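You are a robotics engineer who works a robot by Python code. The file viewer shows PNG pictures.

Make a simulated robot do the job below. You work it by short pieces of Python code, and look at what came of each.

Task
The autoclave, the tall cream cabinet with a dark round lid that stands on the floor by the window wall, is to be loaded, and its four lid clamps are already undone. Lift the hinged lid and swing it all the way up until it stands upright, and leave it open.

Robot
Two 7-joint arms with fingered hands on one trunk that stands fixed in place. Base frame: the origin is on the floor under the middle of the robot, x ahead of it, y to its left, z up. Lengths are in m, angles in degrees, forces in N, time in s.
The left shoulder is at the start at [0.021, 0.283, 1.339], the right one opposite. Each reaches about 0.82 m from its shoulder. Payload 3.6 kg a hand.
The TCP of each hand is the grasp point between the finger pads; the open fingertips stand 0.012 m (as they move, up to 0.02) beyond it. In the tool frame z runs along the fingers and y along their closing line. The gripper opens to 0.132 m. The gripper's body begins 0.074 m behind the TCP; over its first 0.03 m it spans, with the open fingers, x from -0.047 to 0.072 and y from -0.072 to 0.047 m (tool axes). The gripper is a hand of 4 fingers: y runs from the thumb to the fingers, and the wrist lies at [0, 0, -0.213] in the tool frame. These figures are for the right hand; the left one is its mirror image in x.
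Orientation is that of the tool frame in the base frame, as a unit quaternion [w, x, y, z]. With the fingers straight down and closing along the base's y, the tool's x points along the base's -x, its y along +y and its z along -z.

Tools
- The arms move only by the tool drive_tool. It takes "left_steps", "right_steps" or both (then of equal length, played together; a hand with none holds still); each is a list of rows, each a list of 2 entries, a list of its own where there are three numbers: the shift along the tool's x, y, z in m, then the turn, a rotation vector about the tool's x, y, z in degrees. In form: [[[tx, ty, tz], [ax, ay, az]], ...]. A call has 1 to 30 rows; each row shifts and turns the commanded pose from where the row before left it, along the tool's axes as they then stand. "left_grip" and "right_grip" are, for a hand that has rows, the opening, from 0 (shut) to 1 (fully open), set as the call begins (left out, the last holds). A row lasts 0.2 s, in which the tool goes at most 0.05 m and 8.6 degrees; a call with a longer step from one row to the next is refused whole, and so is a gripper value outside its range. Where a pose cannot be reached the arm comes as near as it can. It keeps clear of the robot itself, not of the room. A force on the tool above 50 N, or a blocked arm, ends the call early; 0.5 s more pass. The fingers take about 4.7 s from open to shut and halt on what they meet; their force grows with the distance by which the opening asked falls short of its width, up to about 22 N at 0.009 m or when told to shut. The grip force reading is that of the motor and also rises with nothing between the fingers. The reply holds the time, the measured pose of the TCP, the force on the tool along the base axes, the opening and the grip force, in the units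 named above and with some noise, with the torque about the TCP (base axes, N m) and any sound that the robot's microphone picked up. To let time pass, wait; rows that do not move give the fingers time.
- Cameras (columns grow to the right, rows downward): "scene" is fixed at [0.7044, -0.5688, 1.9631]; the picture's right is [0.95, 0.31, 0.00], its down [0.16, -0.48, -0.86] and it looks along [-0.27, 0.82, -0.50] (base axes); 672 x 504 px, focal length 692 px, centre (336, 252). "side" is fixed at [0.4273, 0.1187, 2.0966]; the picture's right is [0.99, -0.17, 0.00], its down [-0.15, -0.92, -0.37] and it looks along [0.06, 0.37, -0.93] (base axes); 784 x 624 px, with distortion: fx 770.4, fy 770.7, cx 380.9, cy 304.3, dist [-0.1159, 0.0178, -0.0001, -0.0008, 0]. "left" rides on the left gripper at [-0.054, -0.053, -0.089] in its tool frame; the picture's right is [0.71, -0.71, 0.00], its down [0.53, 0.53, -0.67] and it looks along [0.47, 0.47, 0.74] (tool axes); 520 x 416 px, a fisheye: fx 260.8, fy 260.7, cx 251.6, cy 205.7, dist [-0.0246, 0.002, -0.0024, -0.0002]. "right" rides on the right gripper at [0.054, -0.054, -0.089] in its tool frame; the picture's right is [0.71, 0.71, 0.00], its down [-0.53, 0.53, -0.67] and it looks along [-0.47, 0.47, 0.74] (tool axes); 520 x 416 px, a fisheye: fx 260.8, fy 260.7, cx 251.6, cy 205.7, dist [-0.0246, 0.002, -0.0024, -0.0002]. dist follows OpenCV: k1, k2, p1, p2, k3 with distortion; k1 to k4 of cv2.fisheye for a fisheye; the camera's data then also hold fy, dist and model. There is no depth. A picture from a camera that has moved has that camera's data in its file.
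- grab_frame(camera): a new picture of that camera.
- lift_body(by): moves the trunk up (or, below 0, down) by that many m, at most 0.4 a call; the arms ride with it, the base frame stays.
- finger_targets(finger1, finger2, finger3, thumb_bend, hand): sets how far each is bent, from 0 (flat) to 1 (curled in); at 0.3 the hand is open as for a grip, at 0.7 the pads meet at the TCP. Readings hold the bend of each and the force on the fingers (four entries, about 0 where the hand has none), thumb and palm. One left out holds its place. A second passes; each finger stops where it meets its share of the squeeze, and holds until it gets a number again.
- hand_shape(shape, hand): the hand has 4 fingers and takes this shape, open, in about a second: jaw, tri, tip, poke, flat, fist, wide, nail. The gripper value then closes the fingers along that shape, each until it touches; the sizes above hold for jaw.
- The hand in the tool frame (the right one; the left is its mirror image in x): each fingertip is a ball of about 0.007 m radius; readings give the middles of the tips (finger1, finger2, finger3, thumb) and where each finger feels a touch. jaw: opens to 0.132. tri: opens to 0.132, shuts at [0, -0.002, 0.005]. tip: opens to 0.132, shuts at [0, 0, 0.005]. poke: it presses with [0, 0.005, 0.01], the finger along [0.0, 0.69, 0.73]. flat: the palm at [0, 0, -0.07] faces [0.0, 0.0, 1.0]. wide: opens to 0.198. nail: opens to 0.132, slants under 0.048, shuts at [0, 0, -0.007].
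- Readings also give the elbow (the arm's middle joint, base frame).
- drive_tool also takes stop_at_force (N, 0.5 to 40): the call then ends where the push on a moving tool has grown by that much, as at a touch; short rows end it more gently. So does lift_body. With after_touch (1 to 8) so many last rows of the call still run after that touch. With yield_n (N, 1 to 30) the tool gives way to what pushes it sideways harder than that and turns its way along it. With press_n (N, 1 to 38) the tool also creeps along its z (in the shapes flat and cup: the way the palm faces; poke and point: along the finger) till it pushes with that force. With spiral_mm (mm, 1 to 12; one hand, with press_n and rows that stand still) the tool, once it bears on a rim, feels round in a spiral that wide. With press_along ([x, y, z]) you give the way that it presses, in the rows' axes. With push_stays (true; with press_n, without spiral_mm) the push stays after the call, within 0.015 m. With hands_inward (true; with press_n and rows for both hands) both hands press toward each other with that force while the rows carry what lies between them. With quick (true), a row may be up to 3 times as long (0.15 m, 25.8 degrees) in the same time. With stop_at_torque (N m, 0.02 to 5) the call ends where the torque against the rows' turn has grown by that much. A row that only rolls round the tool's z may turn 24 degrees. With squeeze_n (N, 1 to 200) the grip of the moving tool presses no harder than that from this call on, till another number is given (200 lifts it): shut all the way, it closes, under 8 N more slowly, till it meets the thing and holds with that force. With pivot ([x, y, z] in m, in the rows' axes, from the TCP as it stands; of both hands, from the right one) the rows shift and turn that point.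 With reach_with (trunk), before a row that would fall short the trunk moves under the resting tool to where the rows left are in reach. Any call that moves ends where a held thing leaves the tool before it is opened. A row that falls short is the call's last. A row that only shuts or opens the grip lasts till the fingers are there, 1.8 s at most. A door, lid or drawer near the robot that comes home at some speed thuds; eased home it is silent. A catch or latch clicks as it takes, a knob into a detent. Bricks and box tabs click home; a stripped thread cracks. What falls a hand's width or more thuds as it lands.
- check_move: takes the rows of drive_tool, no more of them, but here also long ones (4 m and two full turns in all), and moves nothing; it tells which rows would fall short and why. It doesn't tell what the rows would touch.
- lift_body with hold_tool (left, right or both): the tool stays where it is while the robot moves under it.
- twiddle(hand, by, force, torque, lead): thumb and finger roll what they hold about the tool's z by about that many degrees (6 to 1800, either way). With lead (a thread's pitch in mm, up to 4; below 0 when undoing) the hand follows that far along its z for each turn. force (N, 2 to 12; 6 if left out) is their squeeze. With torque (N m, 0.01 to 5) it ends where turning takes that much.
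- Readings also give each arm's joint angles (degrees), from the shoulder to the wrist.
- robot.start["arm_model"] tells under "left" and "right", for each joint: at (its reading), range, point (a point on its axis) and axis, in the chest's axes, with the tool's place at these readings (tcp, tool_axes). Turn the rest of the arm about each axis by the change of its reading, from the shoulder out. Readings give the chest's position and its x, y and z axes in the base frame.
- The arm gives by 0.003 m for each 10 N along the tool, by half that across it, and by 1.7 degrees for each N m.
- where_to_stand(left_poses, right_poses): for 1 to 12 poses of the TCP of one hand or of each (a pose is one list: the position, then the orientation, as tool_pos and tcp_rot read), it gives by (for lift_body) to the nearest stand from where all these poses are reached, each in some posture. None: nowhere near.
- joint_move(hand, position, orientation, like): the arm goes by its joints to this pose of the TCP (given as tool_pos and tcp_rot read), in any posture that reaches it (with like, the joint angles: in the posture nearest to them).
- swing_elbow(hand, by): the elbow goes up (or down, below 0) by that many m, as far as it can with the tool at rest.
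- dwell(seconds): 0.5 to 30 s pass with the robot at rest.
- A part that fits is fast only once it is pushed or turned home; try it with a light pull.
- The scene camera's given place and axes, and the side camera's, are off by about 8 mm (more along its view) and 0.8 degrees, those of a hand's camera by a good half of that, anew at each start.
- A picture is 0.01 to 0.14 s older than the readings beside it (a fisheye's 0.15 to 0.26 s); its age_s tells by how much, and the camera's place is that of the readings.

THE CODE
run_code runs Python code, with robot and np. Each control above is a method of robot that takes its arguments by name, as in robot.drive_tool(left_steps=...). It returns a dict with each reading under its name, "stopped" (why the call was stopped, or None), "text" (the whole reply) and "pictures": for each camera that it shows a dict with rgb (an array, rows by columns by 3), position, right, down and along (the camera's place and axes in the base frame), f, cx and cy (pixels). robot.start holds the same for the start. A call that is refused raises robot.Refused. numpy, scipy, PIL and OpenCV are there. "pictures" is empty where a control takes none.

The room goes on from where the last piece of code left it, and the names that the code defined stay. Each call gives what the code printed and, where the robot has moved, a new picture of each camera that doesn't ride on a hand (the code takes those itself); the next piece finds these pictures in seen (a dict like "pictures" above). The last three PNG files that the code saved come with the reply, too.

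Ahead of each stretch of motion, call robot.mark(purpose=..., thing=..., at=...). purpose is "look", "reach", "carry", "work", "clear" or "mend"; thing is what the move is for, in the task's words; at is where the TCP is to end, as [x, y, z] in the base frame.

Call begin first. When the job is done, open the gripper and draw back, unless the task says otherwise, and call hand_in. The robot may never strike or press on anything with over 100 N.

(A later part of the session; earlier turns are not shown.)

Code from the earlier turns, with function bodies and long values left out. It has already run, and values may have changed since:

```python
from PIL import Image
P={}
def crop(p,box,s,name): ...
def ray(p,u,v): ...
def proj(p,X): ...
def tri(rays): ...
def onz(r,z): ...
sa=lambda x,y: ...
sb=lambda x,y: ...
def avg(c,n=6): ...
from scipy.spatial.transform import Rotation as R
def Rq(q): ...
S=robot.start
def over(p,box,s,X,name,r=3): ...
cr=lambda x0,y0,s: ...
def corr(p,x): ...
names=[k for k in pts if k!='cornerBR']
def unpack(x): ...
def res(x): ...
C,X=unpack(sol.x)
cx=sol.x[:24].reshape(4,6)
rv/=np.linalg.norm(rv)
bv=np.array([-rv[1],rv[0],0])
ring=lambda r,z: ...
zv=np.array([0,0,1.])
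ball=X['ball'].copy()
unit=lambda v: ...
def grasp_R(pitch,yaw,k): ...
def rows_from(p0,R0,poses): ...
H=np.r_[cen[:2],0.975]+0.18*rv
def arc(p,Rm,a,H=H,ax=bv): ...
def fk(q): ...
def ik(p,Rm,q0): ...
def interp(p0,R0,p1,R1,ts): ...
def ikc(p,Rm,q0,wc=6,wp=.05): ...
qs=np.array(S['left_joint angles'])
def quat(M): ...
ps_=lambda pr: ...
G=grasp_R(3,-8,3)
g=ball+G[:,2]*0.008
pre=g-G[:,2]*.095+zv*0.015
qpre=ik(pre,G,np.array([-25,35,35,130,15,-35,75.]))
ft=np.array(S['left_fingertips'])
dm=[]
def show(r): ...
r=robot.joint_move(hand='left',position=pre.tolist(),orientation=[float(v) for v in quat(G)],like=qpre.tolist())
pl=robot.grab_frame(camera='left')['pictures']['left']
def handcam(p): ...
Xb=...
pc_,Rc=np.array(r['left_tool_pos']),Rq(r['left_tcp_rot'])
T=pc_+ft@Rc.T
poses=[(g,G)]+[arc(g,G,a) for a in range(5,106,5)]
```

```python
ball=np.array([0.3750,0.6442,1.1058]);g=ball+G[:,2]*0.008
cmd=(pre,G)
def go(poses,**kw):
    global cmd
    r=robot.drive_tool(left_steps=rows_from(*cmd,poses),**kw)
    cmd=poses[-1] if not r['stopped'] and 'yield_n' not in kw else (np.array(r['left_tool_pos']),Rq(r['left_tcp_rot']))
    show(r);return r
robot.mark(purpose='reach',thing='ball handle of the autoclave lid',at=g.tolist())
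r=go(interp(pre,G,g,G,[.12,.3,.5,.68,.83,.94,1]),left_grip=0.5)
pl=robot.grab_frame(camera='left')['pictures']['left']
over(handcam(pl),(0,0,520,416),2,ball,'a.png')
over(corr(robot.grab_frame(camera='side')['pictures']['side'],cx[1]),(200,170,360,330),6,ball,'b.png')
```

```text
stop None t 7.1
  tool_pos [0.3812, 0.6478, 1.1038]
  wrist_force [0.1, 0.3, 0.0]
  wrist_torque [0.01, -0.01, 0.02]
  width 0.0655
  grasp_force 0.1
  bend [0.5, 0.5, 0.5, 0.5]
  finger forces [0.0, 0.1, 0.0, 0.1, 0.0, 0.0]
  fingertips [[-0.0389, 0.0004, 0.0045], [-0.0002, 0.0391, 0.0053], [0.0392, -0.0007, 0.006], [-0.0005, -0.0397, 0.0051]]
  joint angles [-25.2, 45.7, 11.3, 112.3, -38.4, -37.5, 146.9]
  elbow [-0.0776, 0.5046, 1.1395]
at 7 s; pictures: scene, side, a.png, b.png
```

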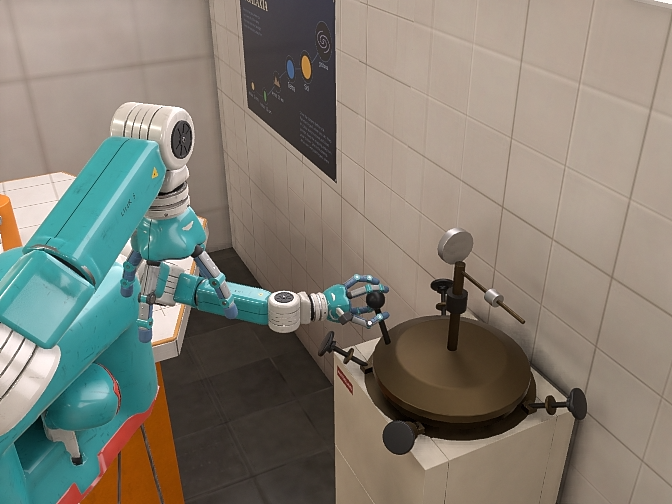

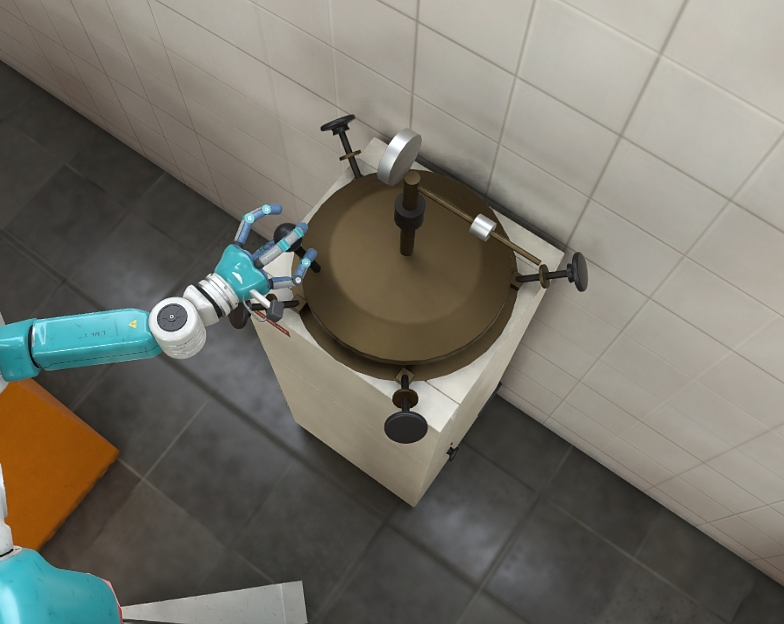

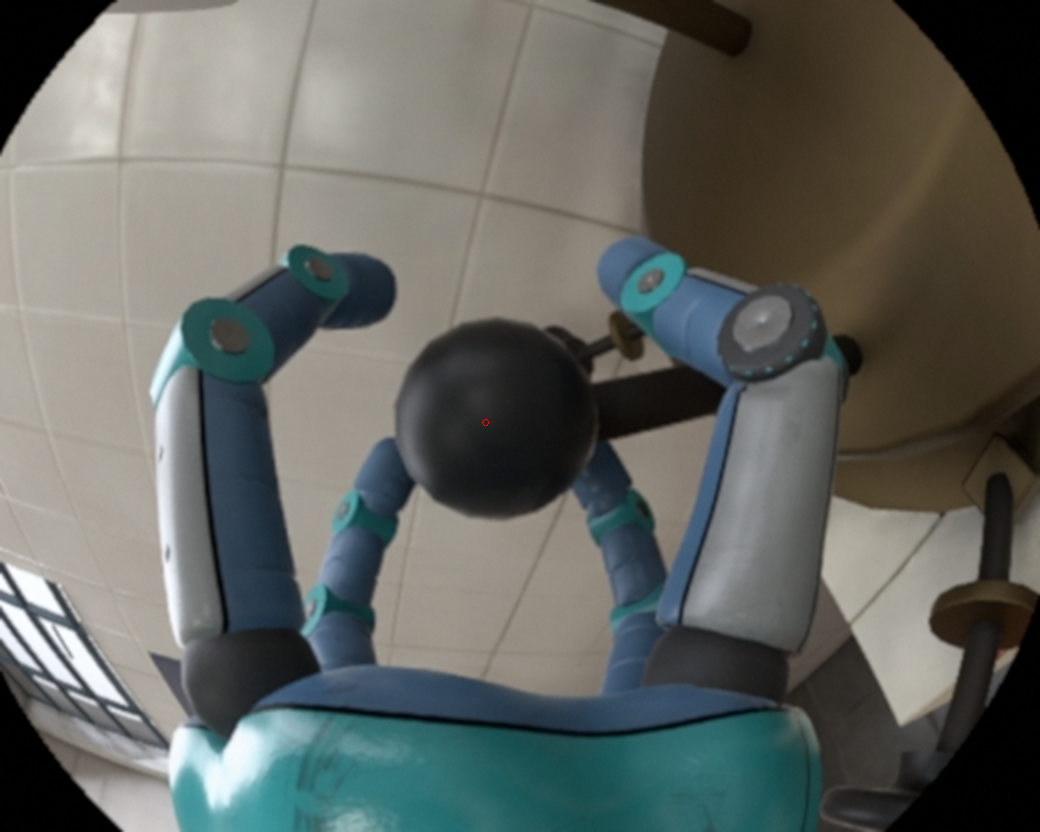

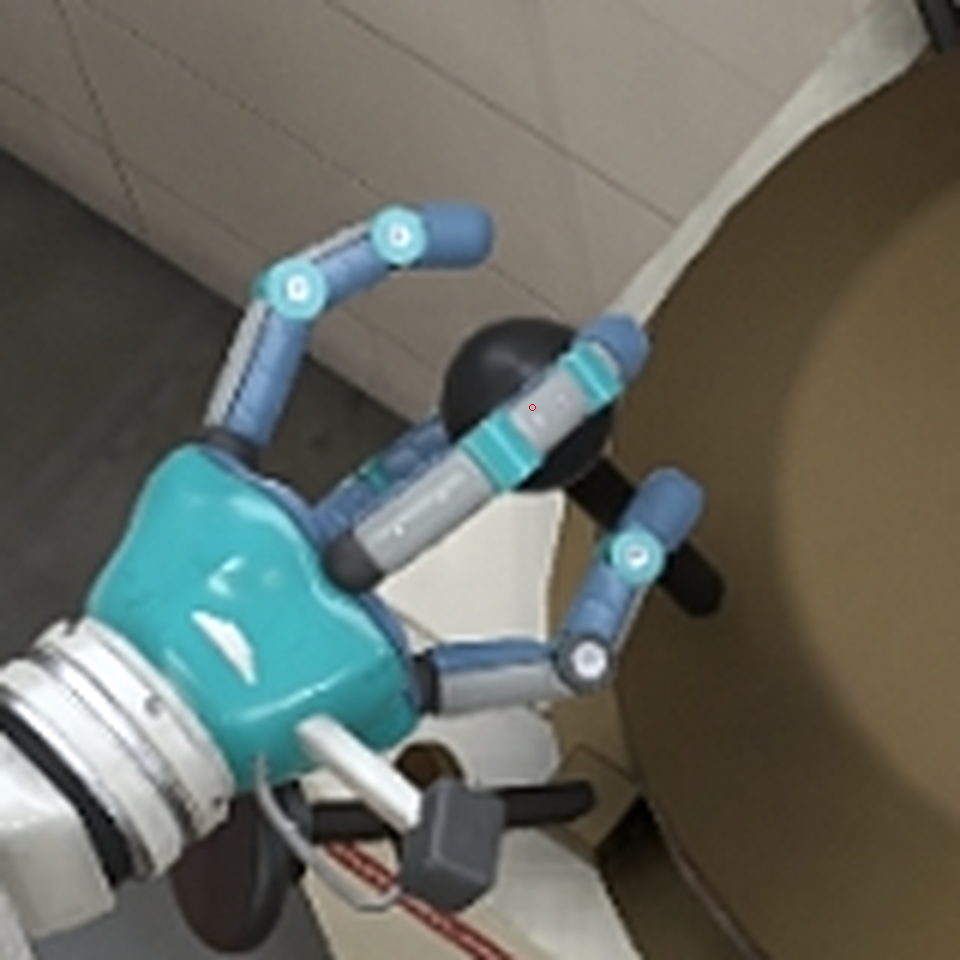

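```python
r=go([cmd],left_grip=0.0)
print(r['text'])
def look():
    pl=robot.grab_frame(camera='left')['pictures']['left']
    Image.fromarray(pl['rgb']).resize((1040,832),Image.LANCZOS).save('a.png');return pl
pl=look()
```

```text
stop None t 9.2
  tool_pos [0.3907, 0.6527, 1.103]
  wrist_force [20.6, 12.5, 1.1]
  wrist_torque [0.04, -0.06, 0.05]
  width 0.0304
  grasp_force 22.1
  bend [0.66, 0.66, 0.65, 0.61]
  finger forces [12.2, 12.4, 13.0, 0.0, 14.9, 0.1]
  fingertips [[-0.0151, 0.0005, 0.0036], [0.0002, 0.0154, 0.0027], [0.0148, 0.0001, 0.0026], [0.0, -0.0183, 0.0032]]
  joint angles [-24.2, 46.1, 11.3, 111.3, -38.2, -37.2, 147.0]
  elbow [-0.0715, 0.5084, 1.1385]
time_s: 9.2
left_tool_pos: [0.3907, 0.6527, 1.103]
left_tcp_rot: [0.575, -0.037, 0.724, 0.379]
left_wrist_force: [20.6, 12.5, 1.1]
left_mean force: [2.78, 1.72, -0.2]
left_wrist_torque: [0.04, -0.06, 0.05]
left_width: 0.0304
left_grasp_force: 22.1
left_shape: jaw
left_bend: [0.66, 0.66, 0.65, 0.61]
left_finger forces: [12.2, 12.4, 13.0, 0.0, 14.9, 0.1]
left_fingertips: [[-0.0151, 0.0005, 0.0036], [0.0002, 0.0154, 0.0027], [0.0148, 0.0001, 0.0026], [0.0, -0.0183, 0.0032]]
left_touch: [[-0.0133, -0.0005, 0.0003], [-0.001, 0.0132, 0.0003], [0.0143, 0.0004, 0.0004], [-0.0005, -0.0188, -0.0049]]
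left_joint angles: [-24.2, 46.1, 11.3, 111.3, -38.2, -37.2, 147.0]
left_elbow: [-0.0715, 0.5084, 1.1385]
right_tool_pos: [0.2917, 0.0376, 1.4804]
right_tcp_rot: [-0.002, 0.0, 1.0, -0.001]
right_wrist_force: [0.3, -0.2, 1.1]
right_mean force: [0.17, 0.08, 0.07]
right_wrist_torque: [-0.03, 0.02, 0.0]
right_width: 0.1319
right_grasp_force: 0.1
right_shape: jaw
right_bend: [0.3, 0.3, 0.3, 0.3]
right_finger forces: [0.0, 0.1, 0.0, 0.0, 0.0, 0.1]
right_fingertips: [[0.0718, 0.0003, 0.0041], [0.0004, 0.0721, 0.0051], [-0.0723, 0.0, 0.0052], [0.0004, -0.0733, 0.0051]]
right_joint angles: [130.0, 25.4, -60.8, 74.4, 128.0, -110.2, 0.4]
right_elbow: [0.2669, -0.2299, 1.5765]
left joints allow a turn about the tool's z of: [360.0, -230.0]
trunk travel left (down, up): [-0.615, 0.061]
chest position: [0.0049, 0.0013, 1.3373]
chest axes: [[1.0, 0.0, -0.0045], [0.0, 1.0, -0.0017], [0.0045, 0.0017, 1.0]]
at 9 s; pictures: scene, side, a.png
```

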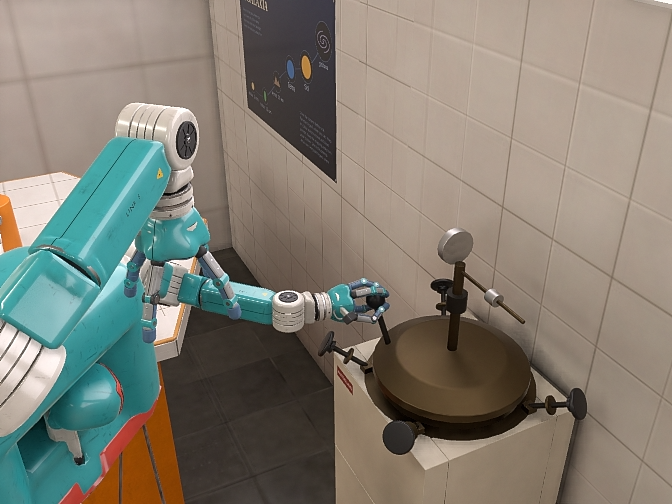

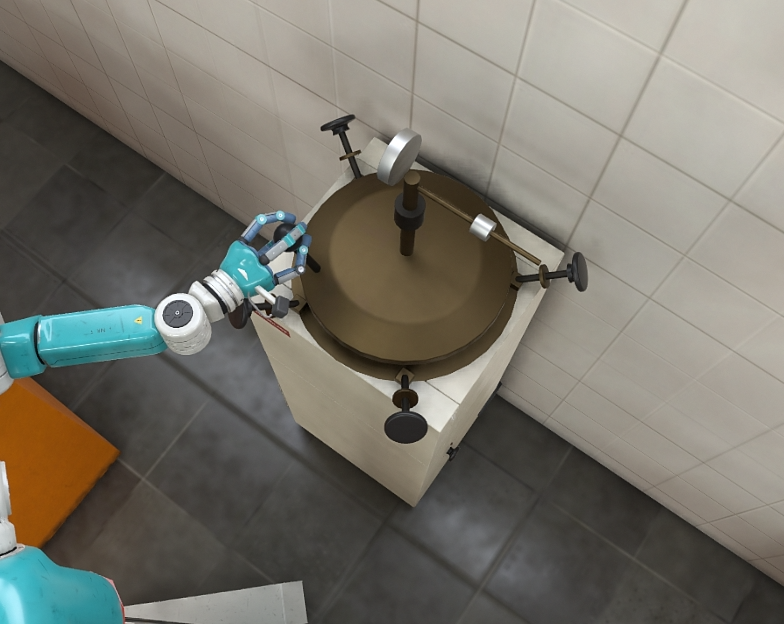

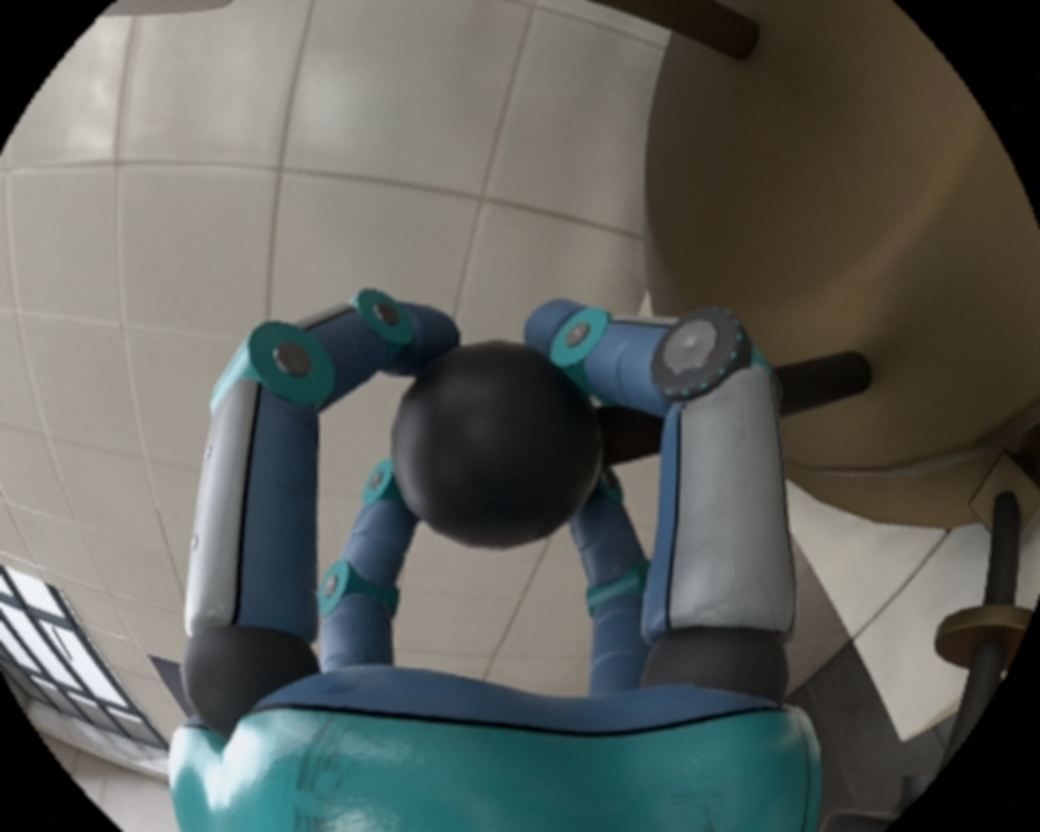

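```python
log=[(0,r)]
robot.mark(purpose='work',thing='autoclave lid',at=arc(g,G,90)[0].tolist())
r=go([arc(g,G,a) for a in (.4,1,1.6,2.2,2.7,3)]);log.append((3,r))
F=np.array(r['left_wrist_force']);print('F r,b,z',F@rv,F@bv,F[2],'defl',np.array(r['left_tool_pos'])-cmd[0])
pl=look()
lidpts=np.array([X[k] for k in('ball','stembase','postbase','posttop','rodend','weight','gauge')])
ps=robot.grab_frame(camera='side')['pictures']['side']
over(corr(ps,cx[1]),(210,100,610,460),3,lidpts,'b.png')
```

```text
stop None t 10.9
  tool_pos [0.3973, 0.6544, 1.109]
  wrist_force [25.2, 17.0, -21.5]
  wrist_torque [0.22, -0.29, 0.03]
  width 0.0239
  grasp_force 22.1
  bend [0.73, 0.72, 0.68, 0.63]
  finger forces [12.6, 15.2, 20.7, 0.0, 16.2, 0.1]
  fingertips [[-0.0057, -0.0002, -0.0006], [-0.0001, 0.007, 0.0009], [0.0133, 0.0001, 0.0017], [0.0001, -0.012, 0.0009]]
  joint angles [-23.8, 49.4, 9.9, 112.2, -35.5, -40.6, 144.6]
  elbow [-0.0661, 0.5193, 1.1512]
F r,b,z 5.459888298826557 29.90367234578952 -21.5 defl [ 0.0108  0.0106 -0.0122]
at 11 s; pictures: scene, side, a.png, b.png
```

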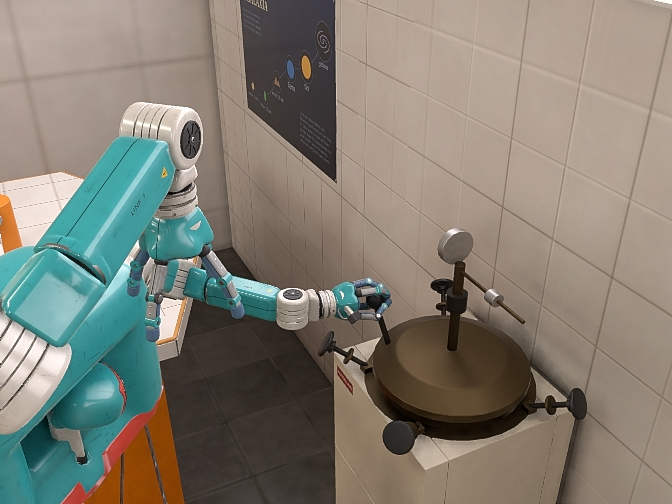

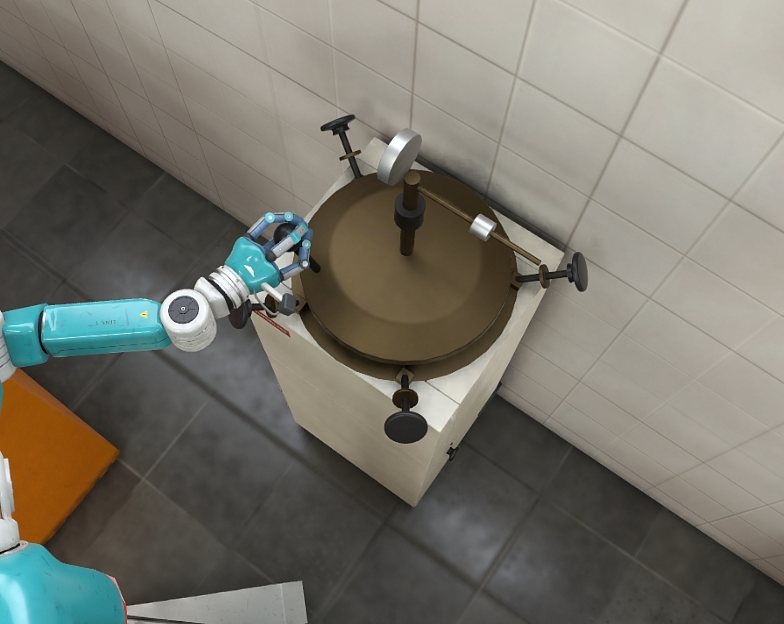

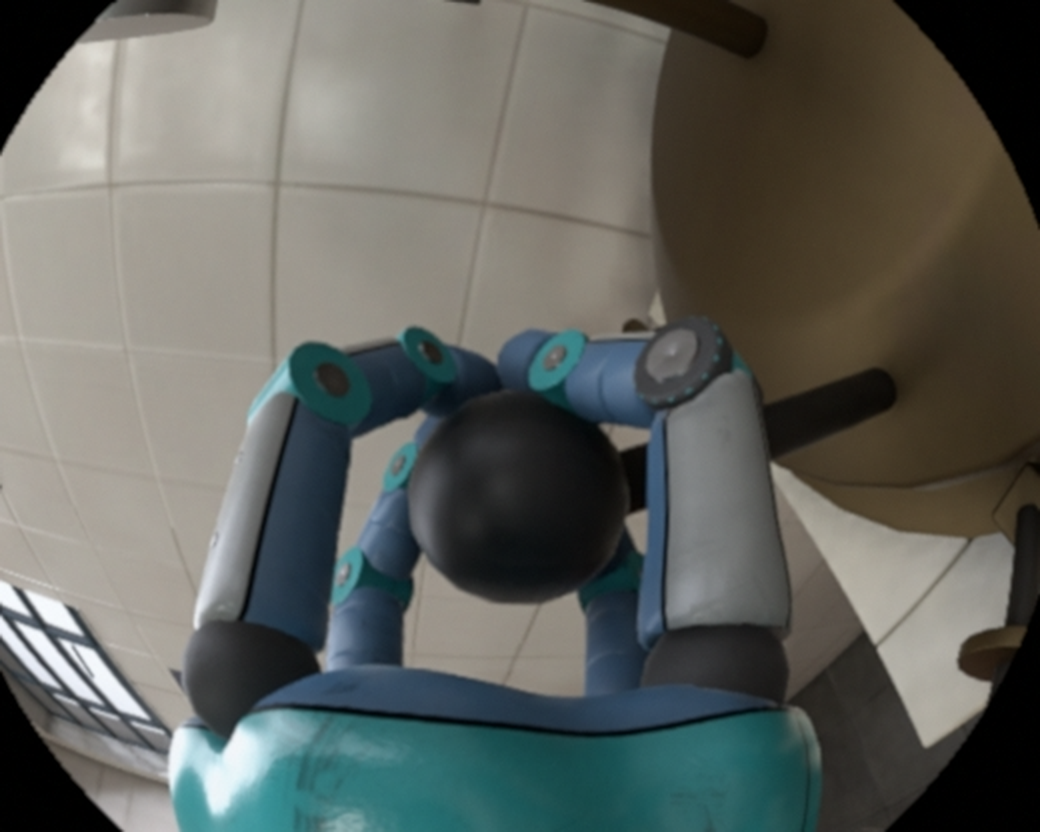

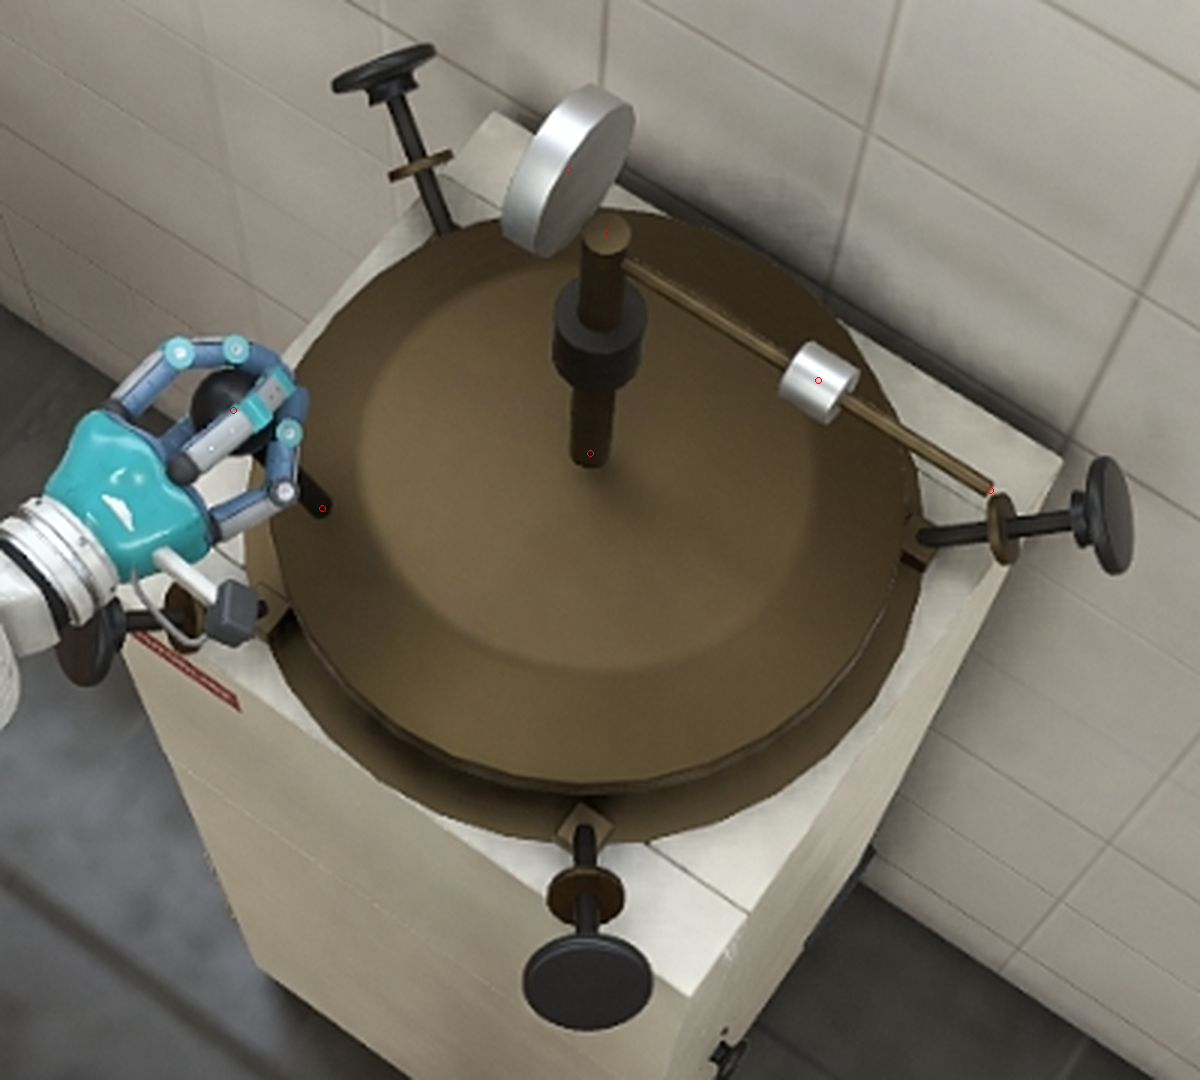

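```python
r=go([arc(g+G[:,2]*d,G,a) for a,d in ((3.3,.003),(3.8,.006),(4.4,.009),(5,.011),(5.6,.012),(6,.012))]);log.append((6,r))
def rep():
    F=np.array(r['left_wrist_force']);d=np.array(r['left_tool_pos'])-cmd[0]
    print('F r,b,z',np.round([F@rv,F@bv,F[2]],1),'defl r,b,z',np.round([d@rv,d@bv,d[2]],4),'touch',r.get('left_touch'),[ (k,v) for k,v in r.items() if 'sound' in k])
rep();pl=look()
ps=robot.grab_frame(camera='side')['pictures']['side']
over(corr(ps,cx[1]),(210,100,610,460),3,lidpts,'b.png')
```

```text
stop None t 12.6
  tool_pos [0.4014, 0.6523, 1.1158]
  wrist_force [3.2, 8.7, -33.3]
  wrist_torque [0.23, -0.7, -0.1]
  width 0.0232
  grasp_force 22.3
  bend [0.74, 0.73, 0.65, 0.65]
  finger forces [0.0, 0.0, 29.9, 0.1, 9.0, 0.0]
  fingertips [[-0.0039, -0.0004, -0.0017], [0.0003, 0.0059, -0.0014], [0.018, 0.0, 0.0032], [-0.0002, -0.0091, 0.0]]
  joint angles [-22.9, 51.7, 8.9, 112.6, -32.8, -42.6, 141.3]
  elbow [-0.0609, 0.5253, 1.1611]
F r,b,z [ -4.    8.4 -33.3] defl r,b,z [-0.0053  0.0048 -0.0201] touch [None, None, [0.0328, 0.0005, -0.0172], [0.0024, -0.0183, -0.0152]] []
at 13 s; pictures: scene, side, a.png, b.png
```

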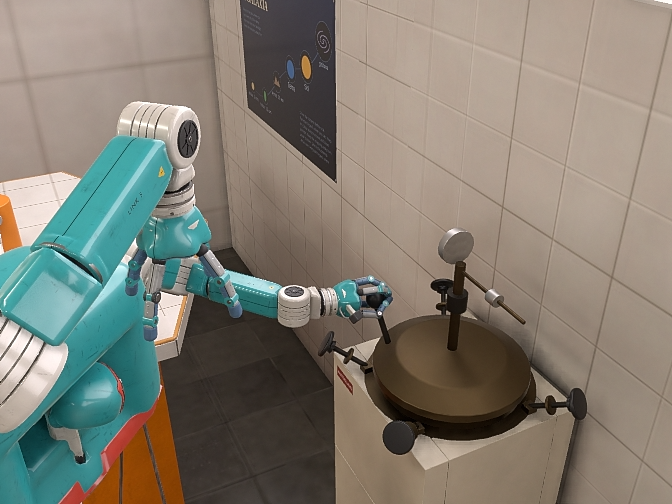

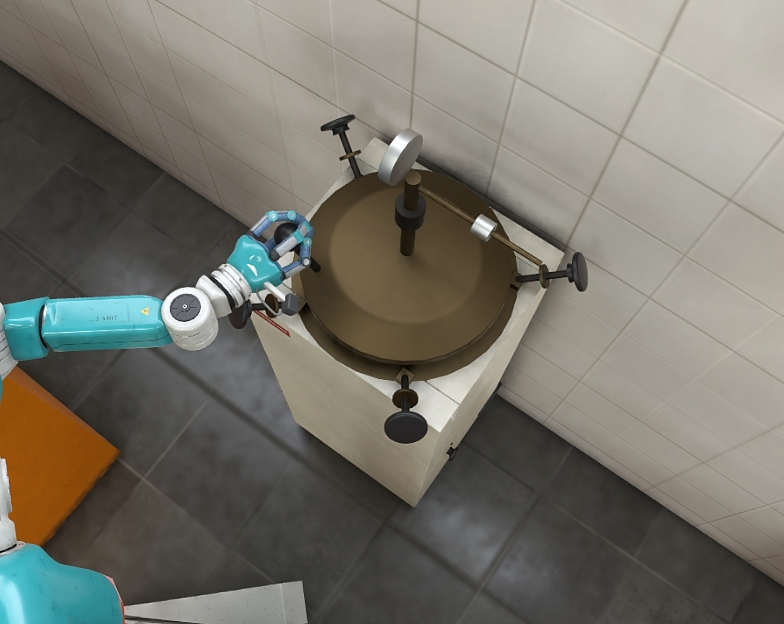

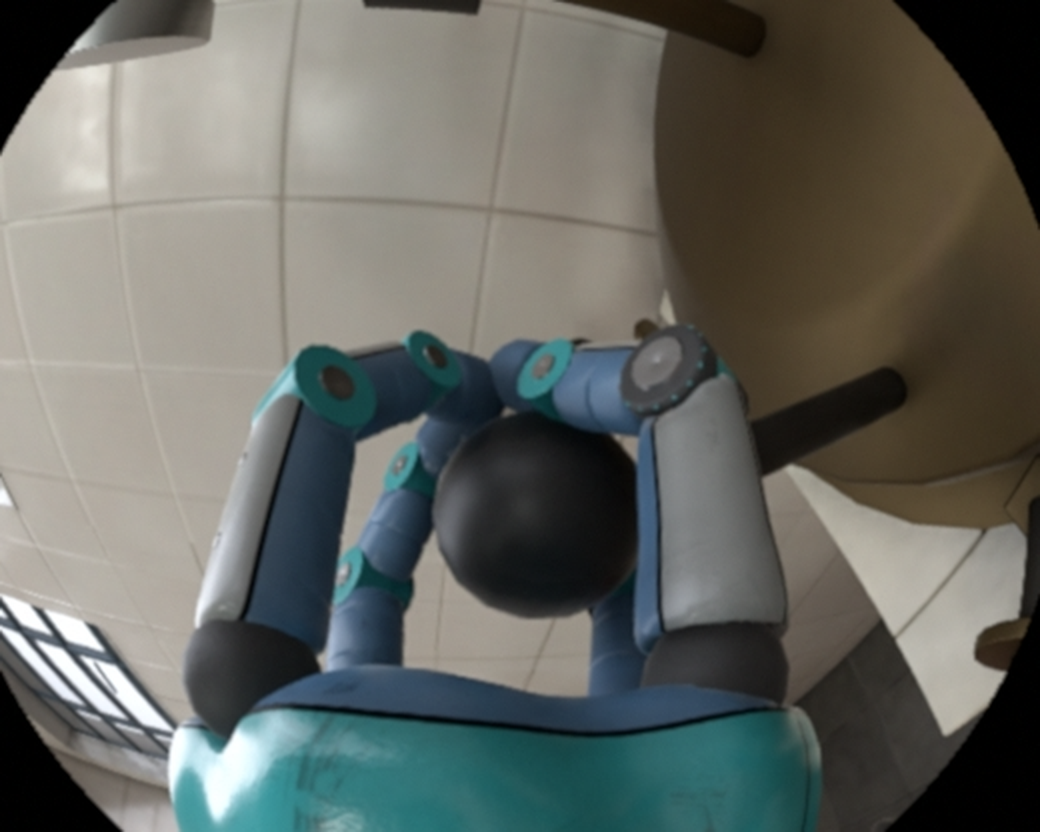

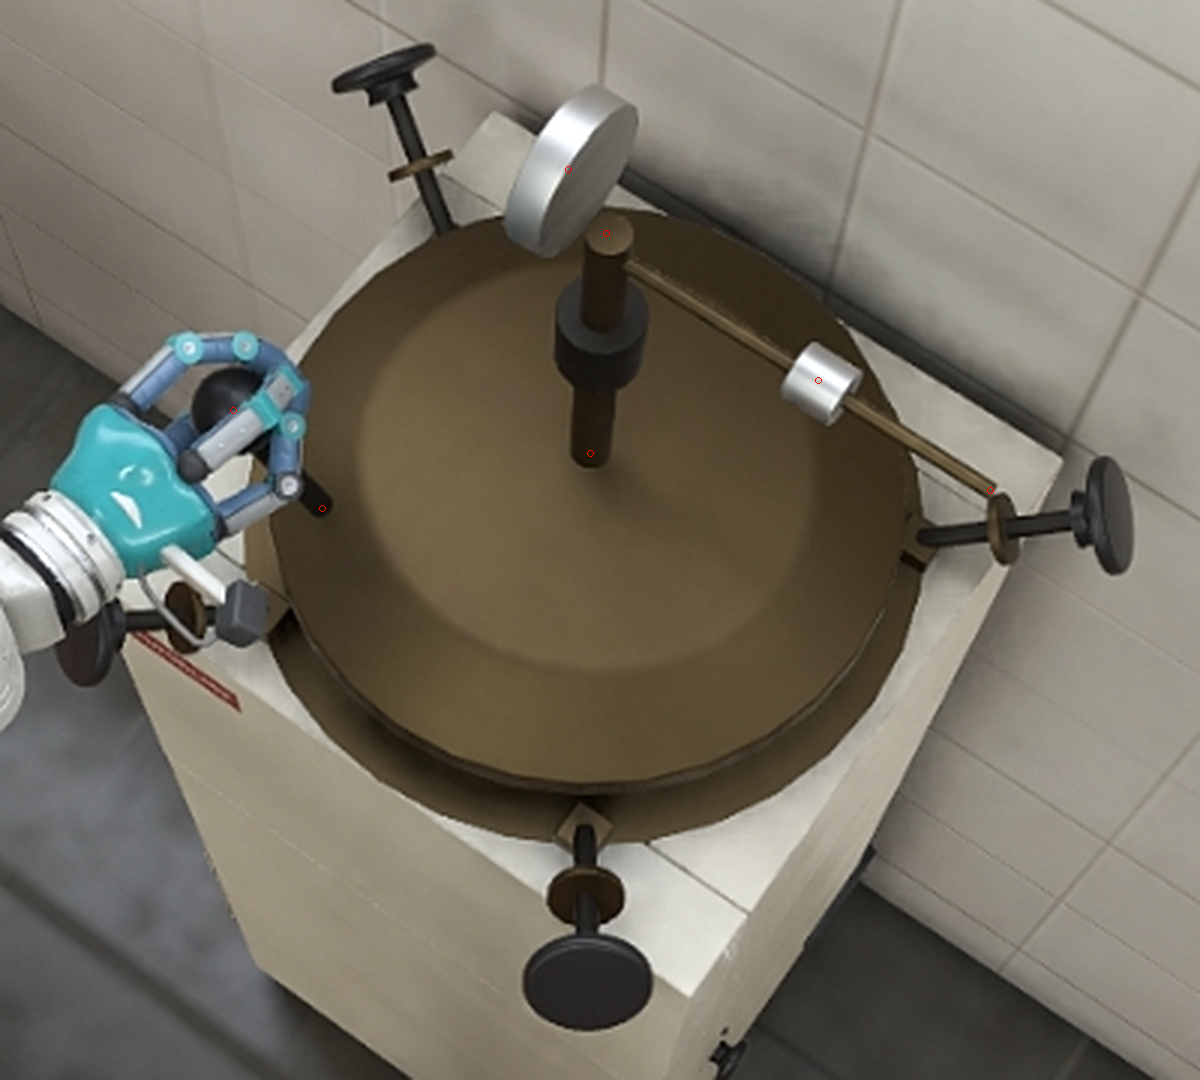

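```python
rad0=ball-H;rad0-=bv*(rad0@bv);Rad=np.linalg.norm(rad0);rad0/=Rad;tan0=np.cross(bv,rad0);print(Rad,rad0,tan0)
def pose(a,d=.012,inw=0,roll=0):
    return arc(g+G[:,2]*d-rad0*inw,G@R.from_rotvec([0,0,np.radians(roll)]).as_matrix(),a)
r=go([pose(6+4*t,.012+.002*t,.006*t,-4*t) for t in (.12,.3,.5,.7,.88,1)]);log.append((10,r))
rep();pl=look()
ps=robot.grab_frame(camera='side')['pictures']['side']
lid_at=lambda a,H=H:np.array([arc(p,G,a,H)[0] for p in lidpts])
over(corr(ps,cx[1]),(210,100,610,460),3,lid_at(4),'b.png')
```

```text
0.3339724065955667 [-0.6432  0.6579  0.3916] [ 0.2738 -0.2801  0.9201]
stop None t 14.3
  tool_pos [0.4086, 0.6471, 1.1326]
  wrist_force [-10.1, 16.9, -26.9]
  wrist_torque [0.42, -0.39, -0.38]
  width 0.0234
  grasp_force 22.4
  bend [0.74, 0.73, 0.64, 0.65]
  finger forces [0.1, 0.0, 32.4, 0.0, 4.4, 0.0]
  fingertips [[-0.0039, -0.0004, -0.0017], [0.0003, 0.0059, -0.0014], [0.019, -0.0001, 0.0024], [-0.0005, -0.0078, -0.0002]]
  joint angles [-21.1, 55.3, 7.8, 114.9, -28.0, -47.8, 138.4]
  elbow [-0.0462, 0.5409, 1.1701]
F r,b,z [-19.1   4.6 -26.9] defl r,b,z [-0.0138  0.0043 -0.0196] touch [None, None, [0.0351, 0.0, -0.0178], [0.0036, -0.0166, -0.0164]] []
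at 14 s; pictures: scene, side, a.png, b.png
```

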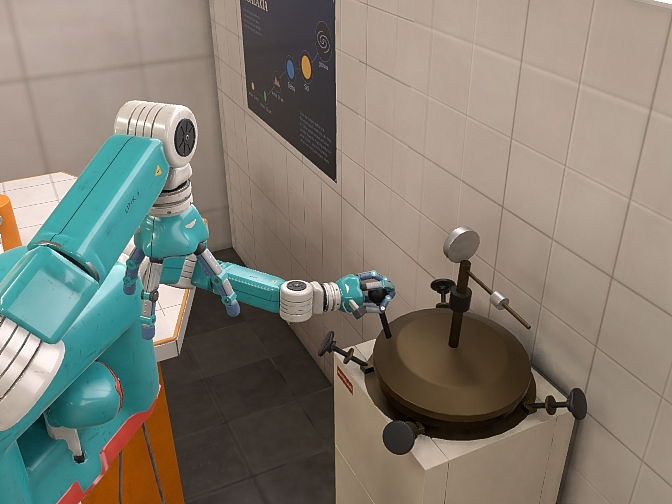

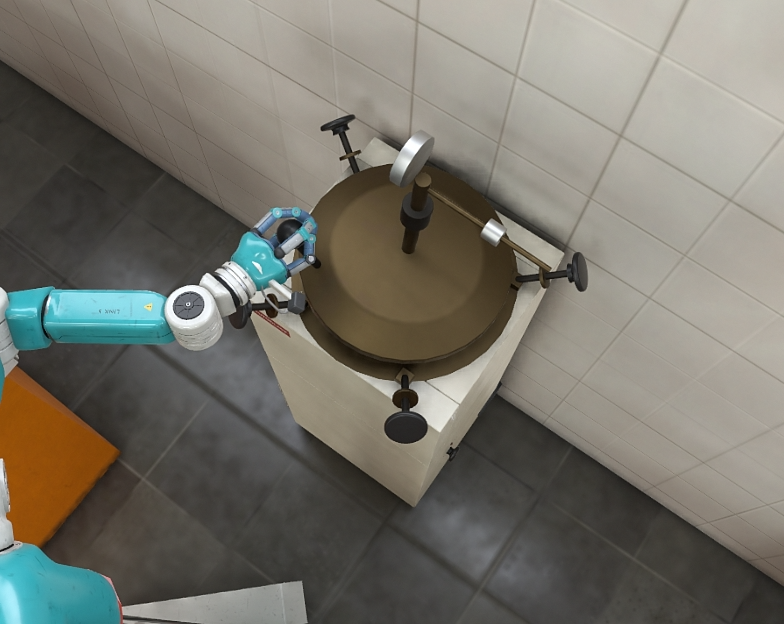

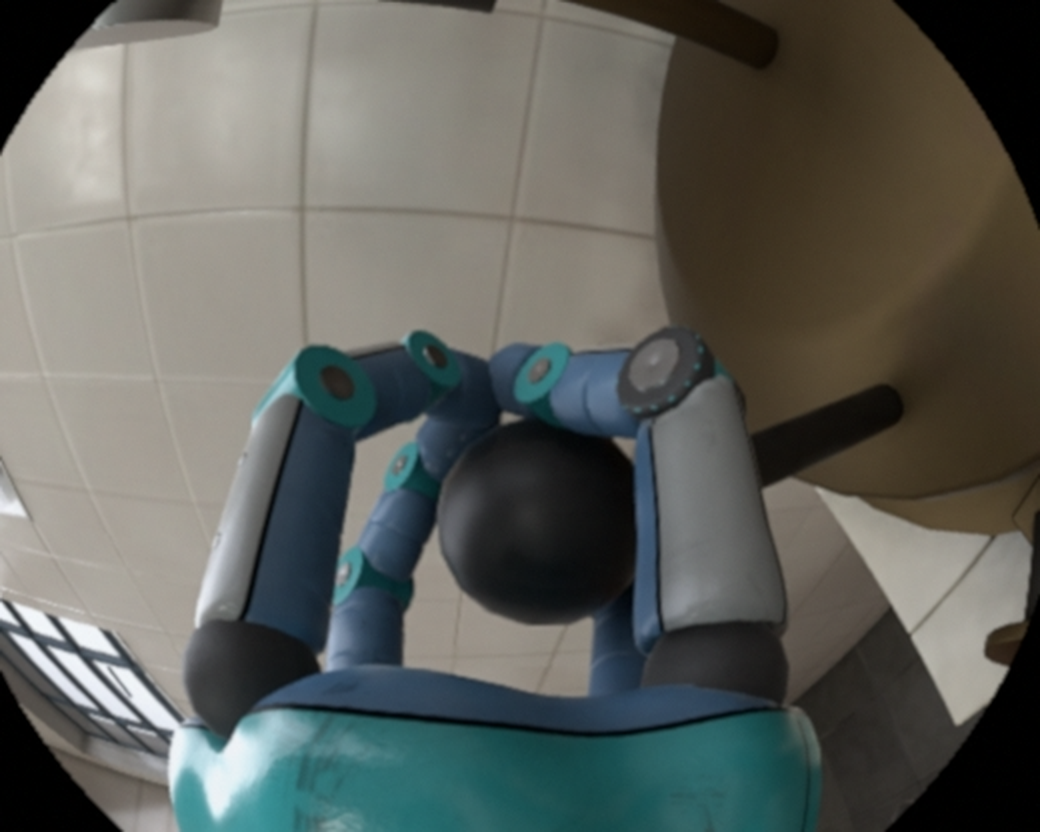

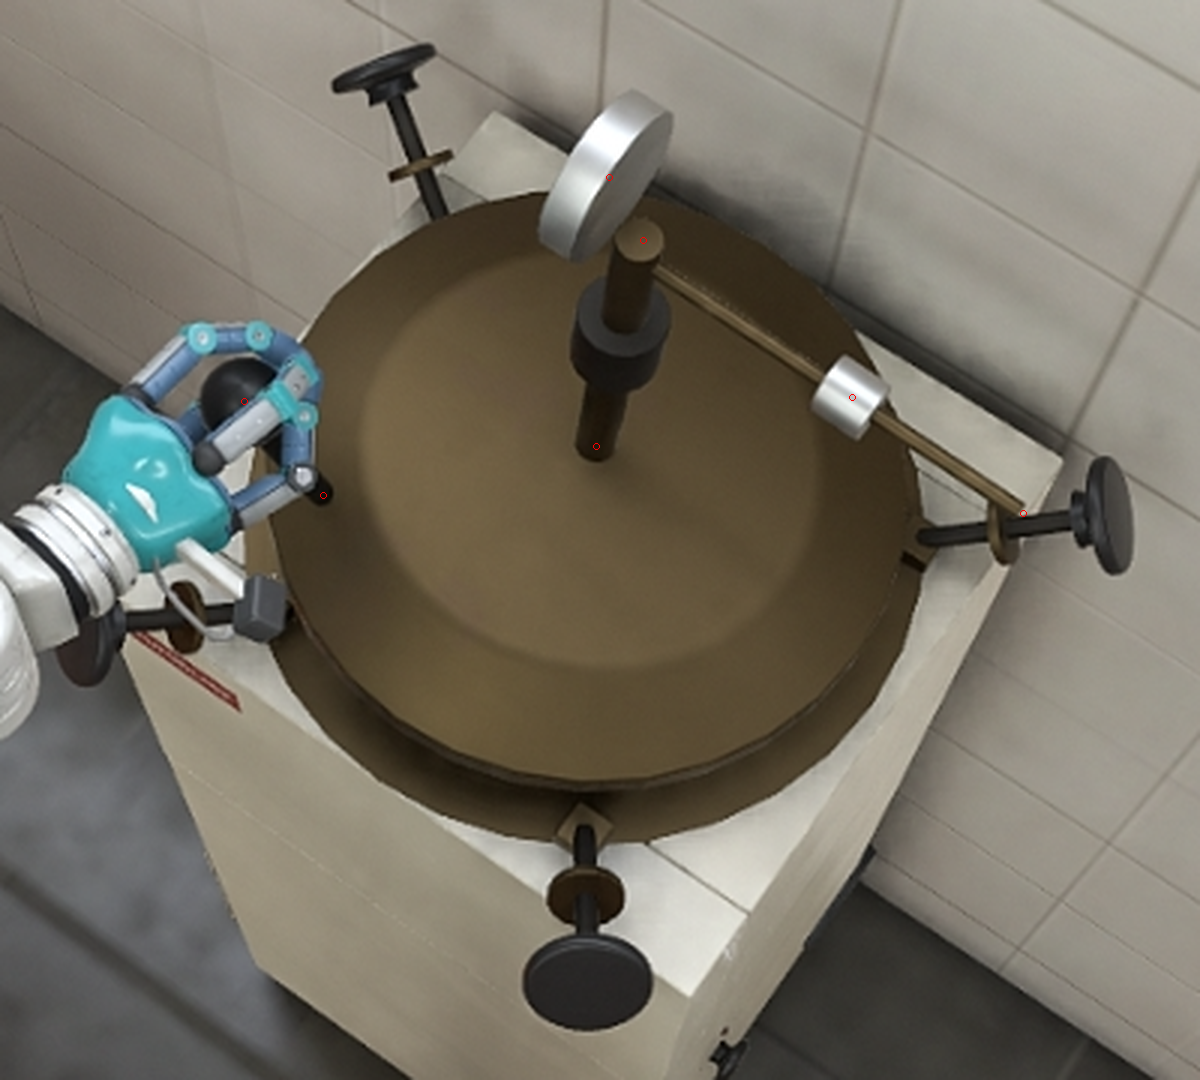

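```python
def ease(n):
    v=np.minimum(1,np.minimum(np.arange(1,n+1),np.arange(n,0,-1))/3.);return np.cumsum(v)/v.sum()
def frt(a):
    F=np.array(r['left_wrist_force']);M=R.from_rotvec(bv*np.radians(a));print('Ft,Frad,Fb',np.round([F@M.apply(tan0),F@M.apply(rad0),F@bv],1),'F tool',(Rq(r['left_tcp_rot']).T@F).round(1))
r=go([pose(10+21*t,.014-.002*t,.006-.001*t,-4) for t in ease(12)]);log.append((31,r))
rep();frt(25.5);pl=look()
ps=robot.grab_frame(camera='side')['pictures']['side'];pn=robot.grab_frame(camera='scene')['pictures']['scene']
over(corr(ps,cx[1]),(230,100,650,460),3,lid_at(25.5),'b.png')
over(corr(pn,cx[0]),(300,190,610,490),4,lid_at(25.5),'c.png')
```

```text
stop None t 17.0
  tool_pos [0.4646, 0.5909, 1.2288]
  wrist_force [-14.0, 26.9, -13.3]
  wrist_torque [0.35, -0.14, -0.69]
  width 0.0238
  grasp_force 21.5
  bend [0.74, 0.73, 0.64, 0.65]
  finger forces [0.0, 0.0, 31.9, 0.0, 2.4, 0.0]
  fingertips [[-0.0039, -0.0004, -0.0017], [0.0003, 0.0059, -0.0014], [0.019, -0.0001, 0.0024], [-0.0005, -0.0078, -0.0002]]
  joint angles [-1.9, 72.5, -3.5, 122.9, -8.7, -72.0, 114.6]
  elbow [0.0438, 0.5813, 1.2413]
F r,b,z [-29.    8.8 -13.3] defl r,b,z [-0.0153  0.007  -0.0102] touch [None, None, [0.035, -0.0006, -0.0179], [0.0031, -0.0154, -0.017]] []
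Ft,Frad,Fb [-30.6   9.2   8.8] F tool [31.7  5.4  7.8]
at 17 s; pictures: scene, side, a.png, b.png, c.png
```

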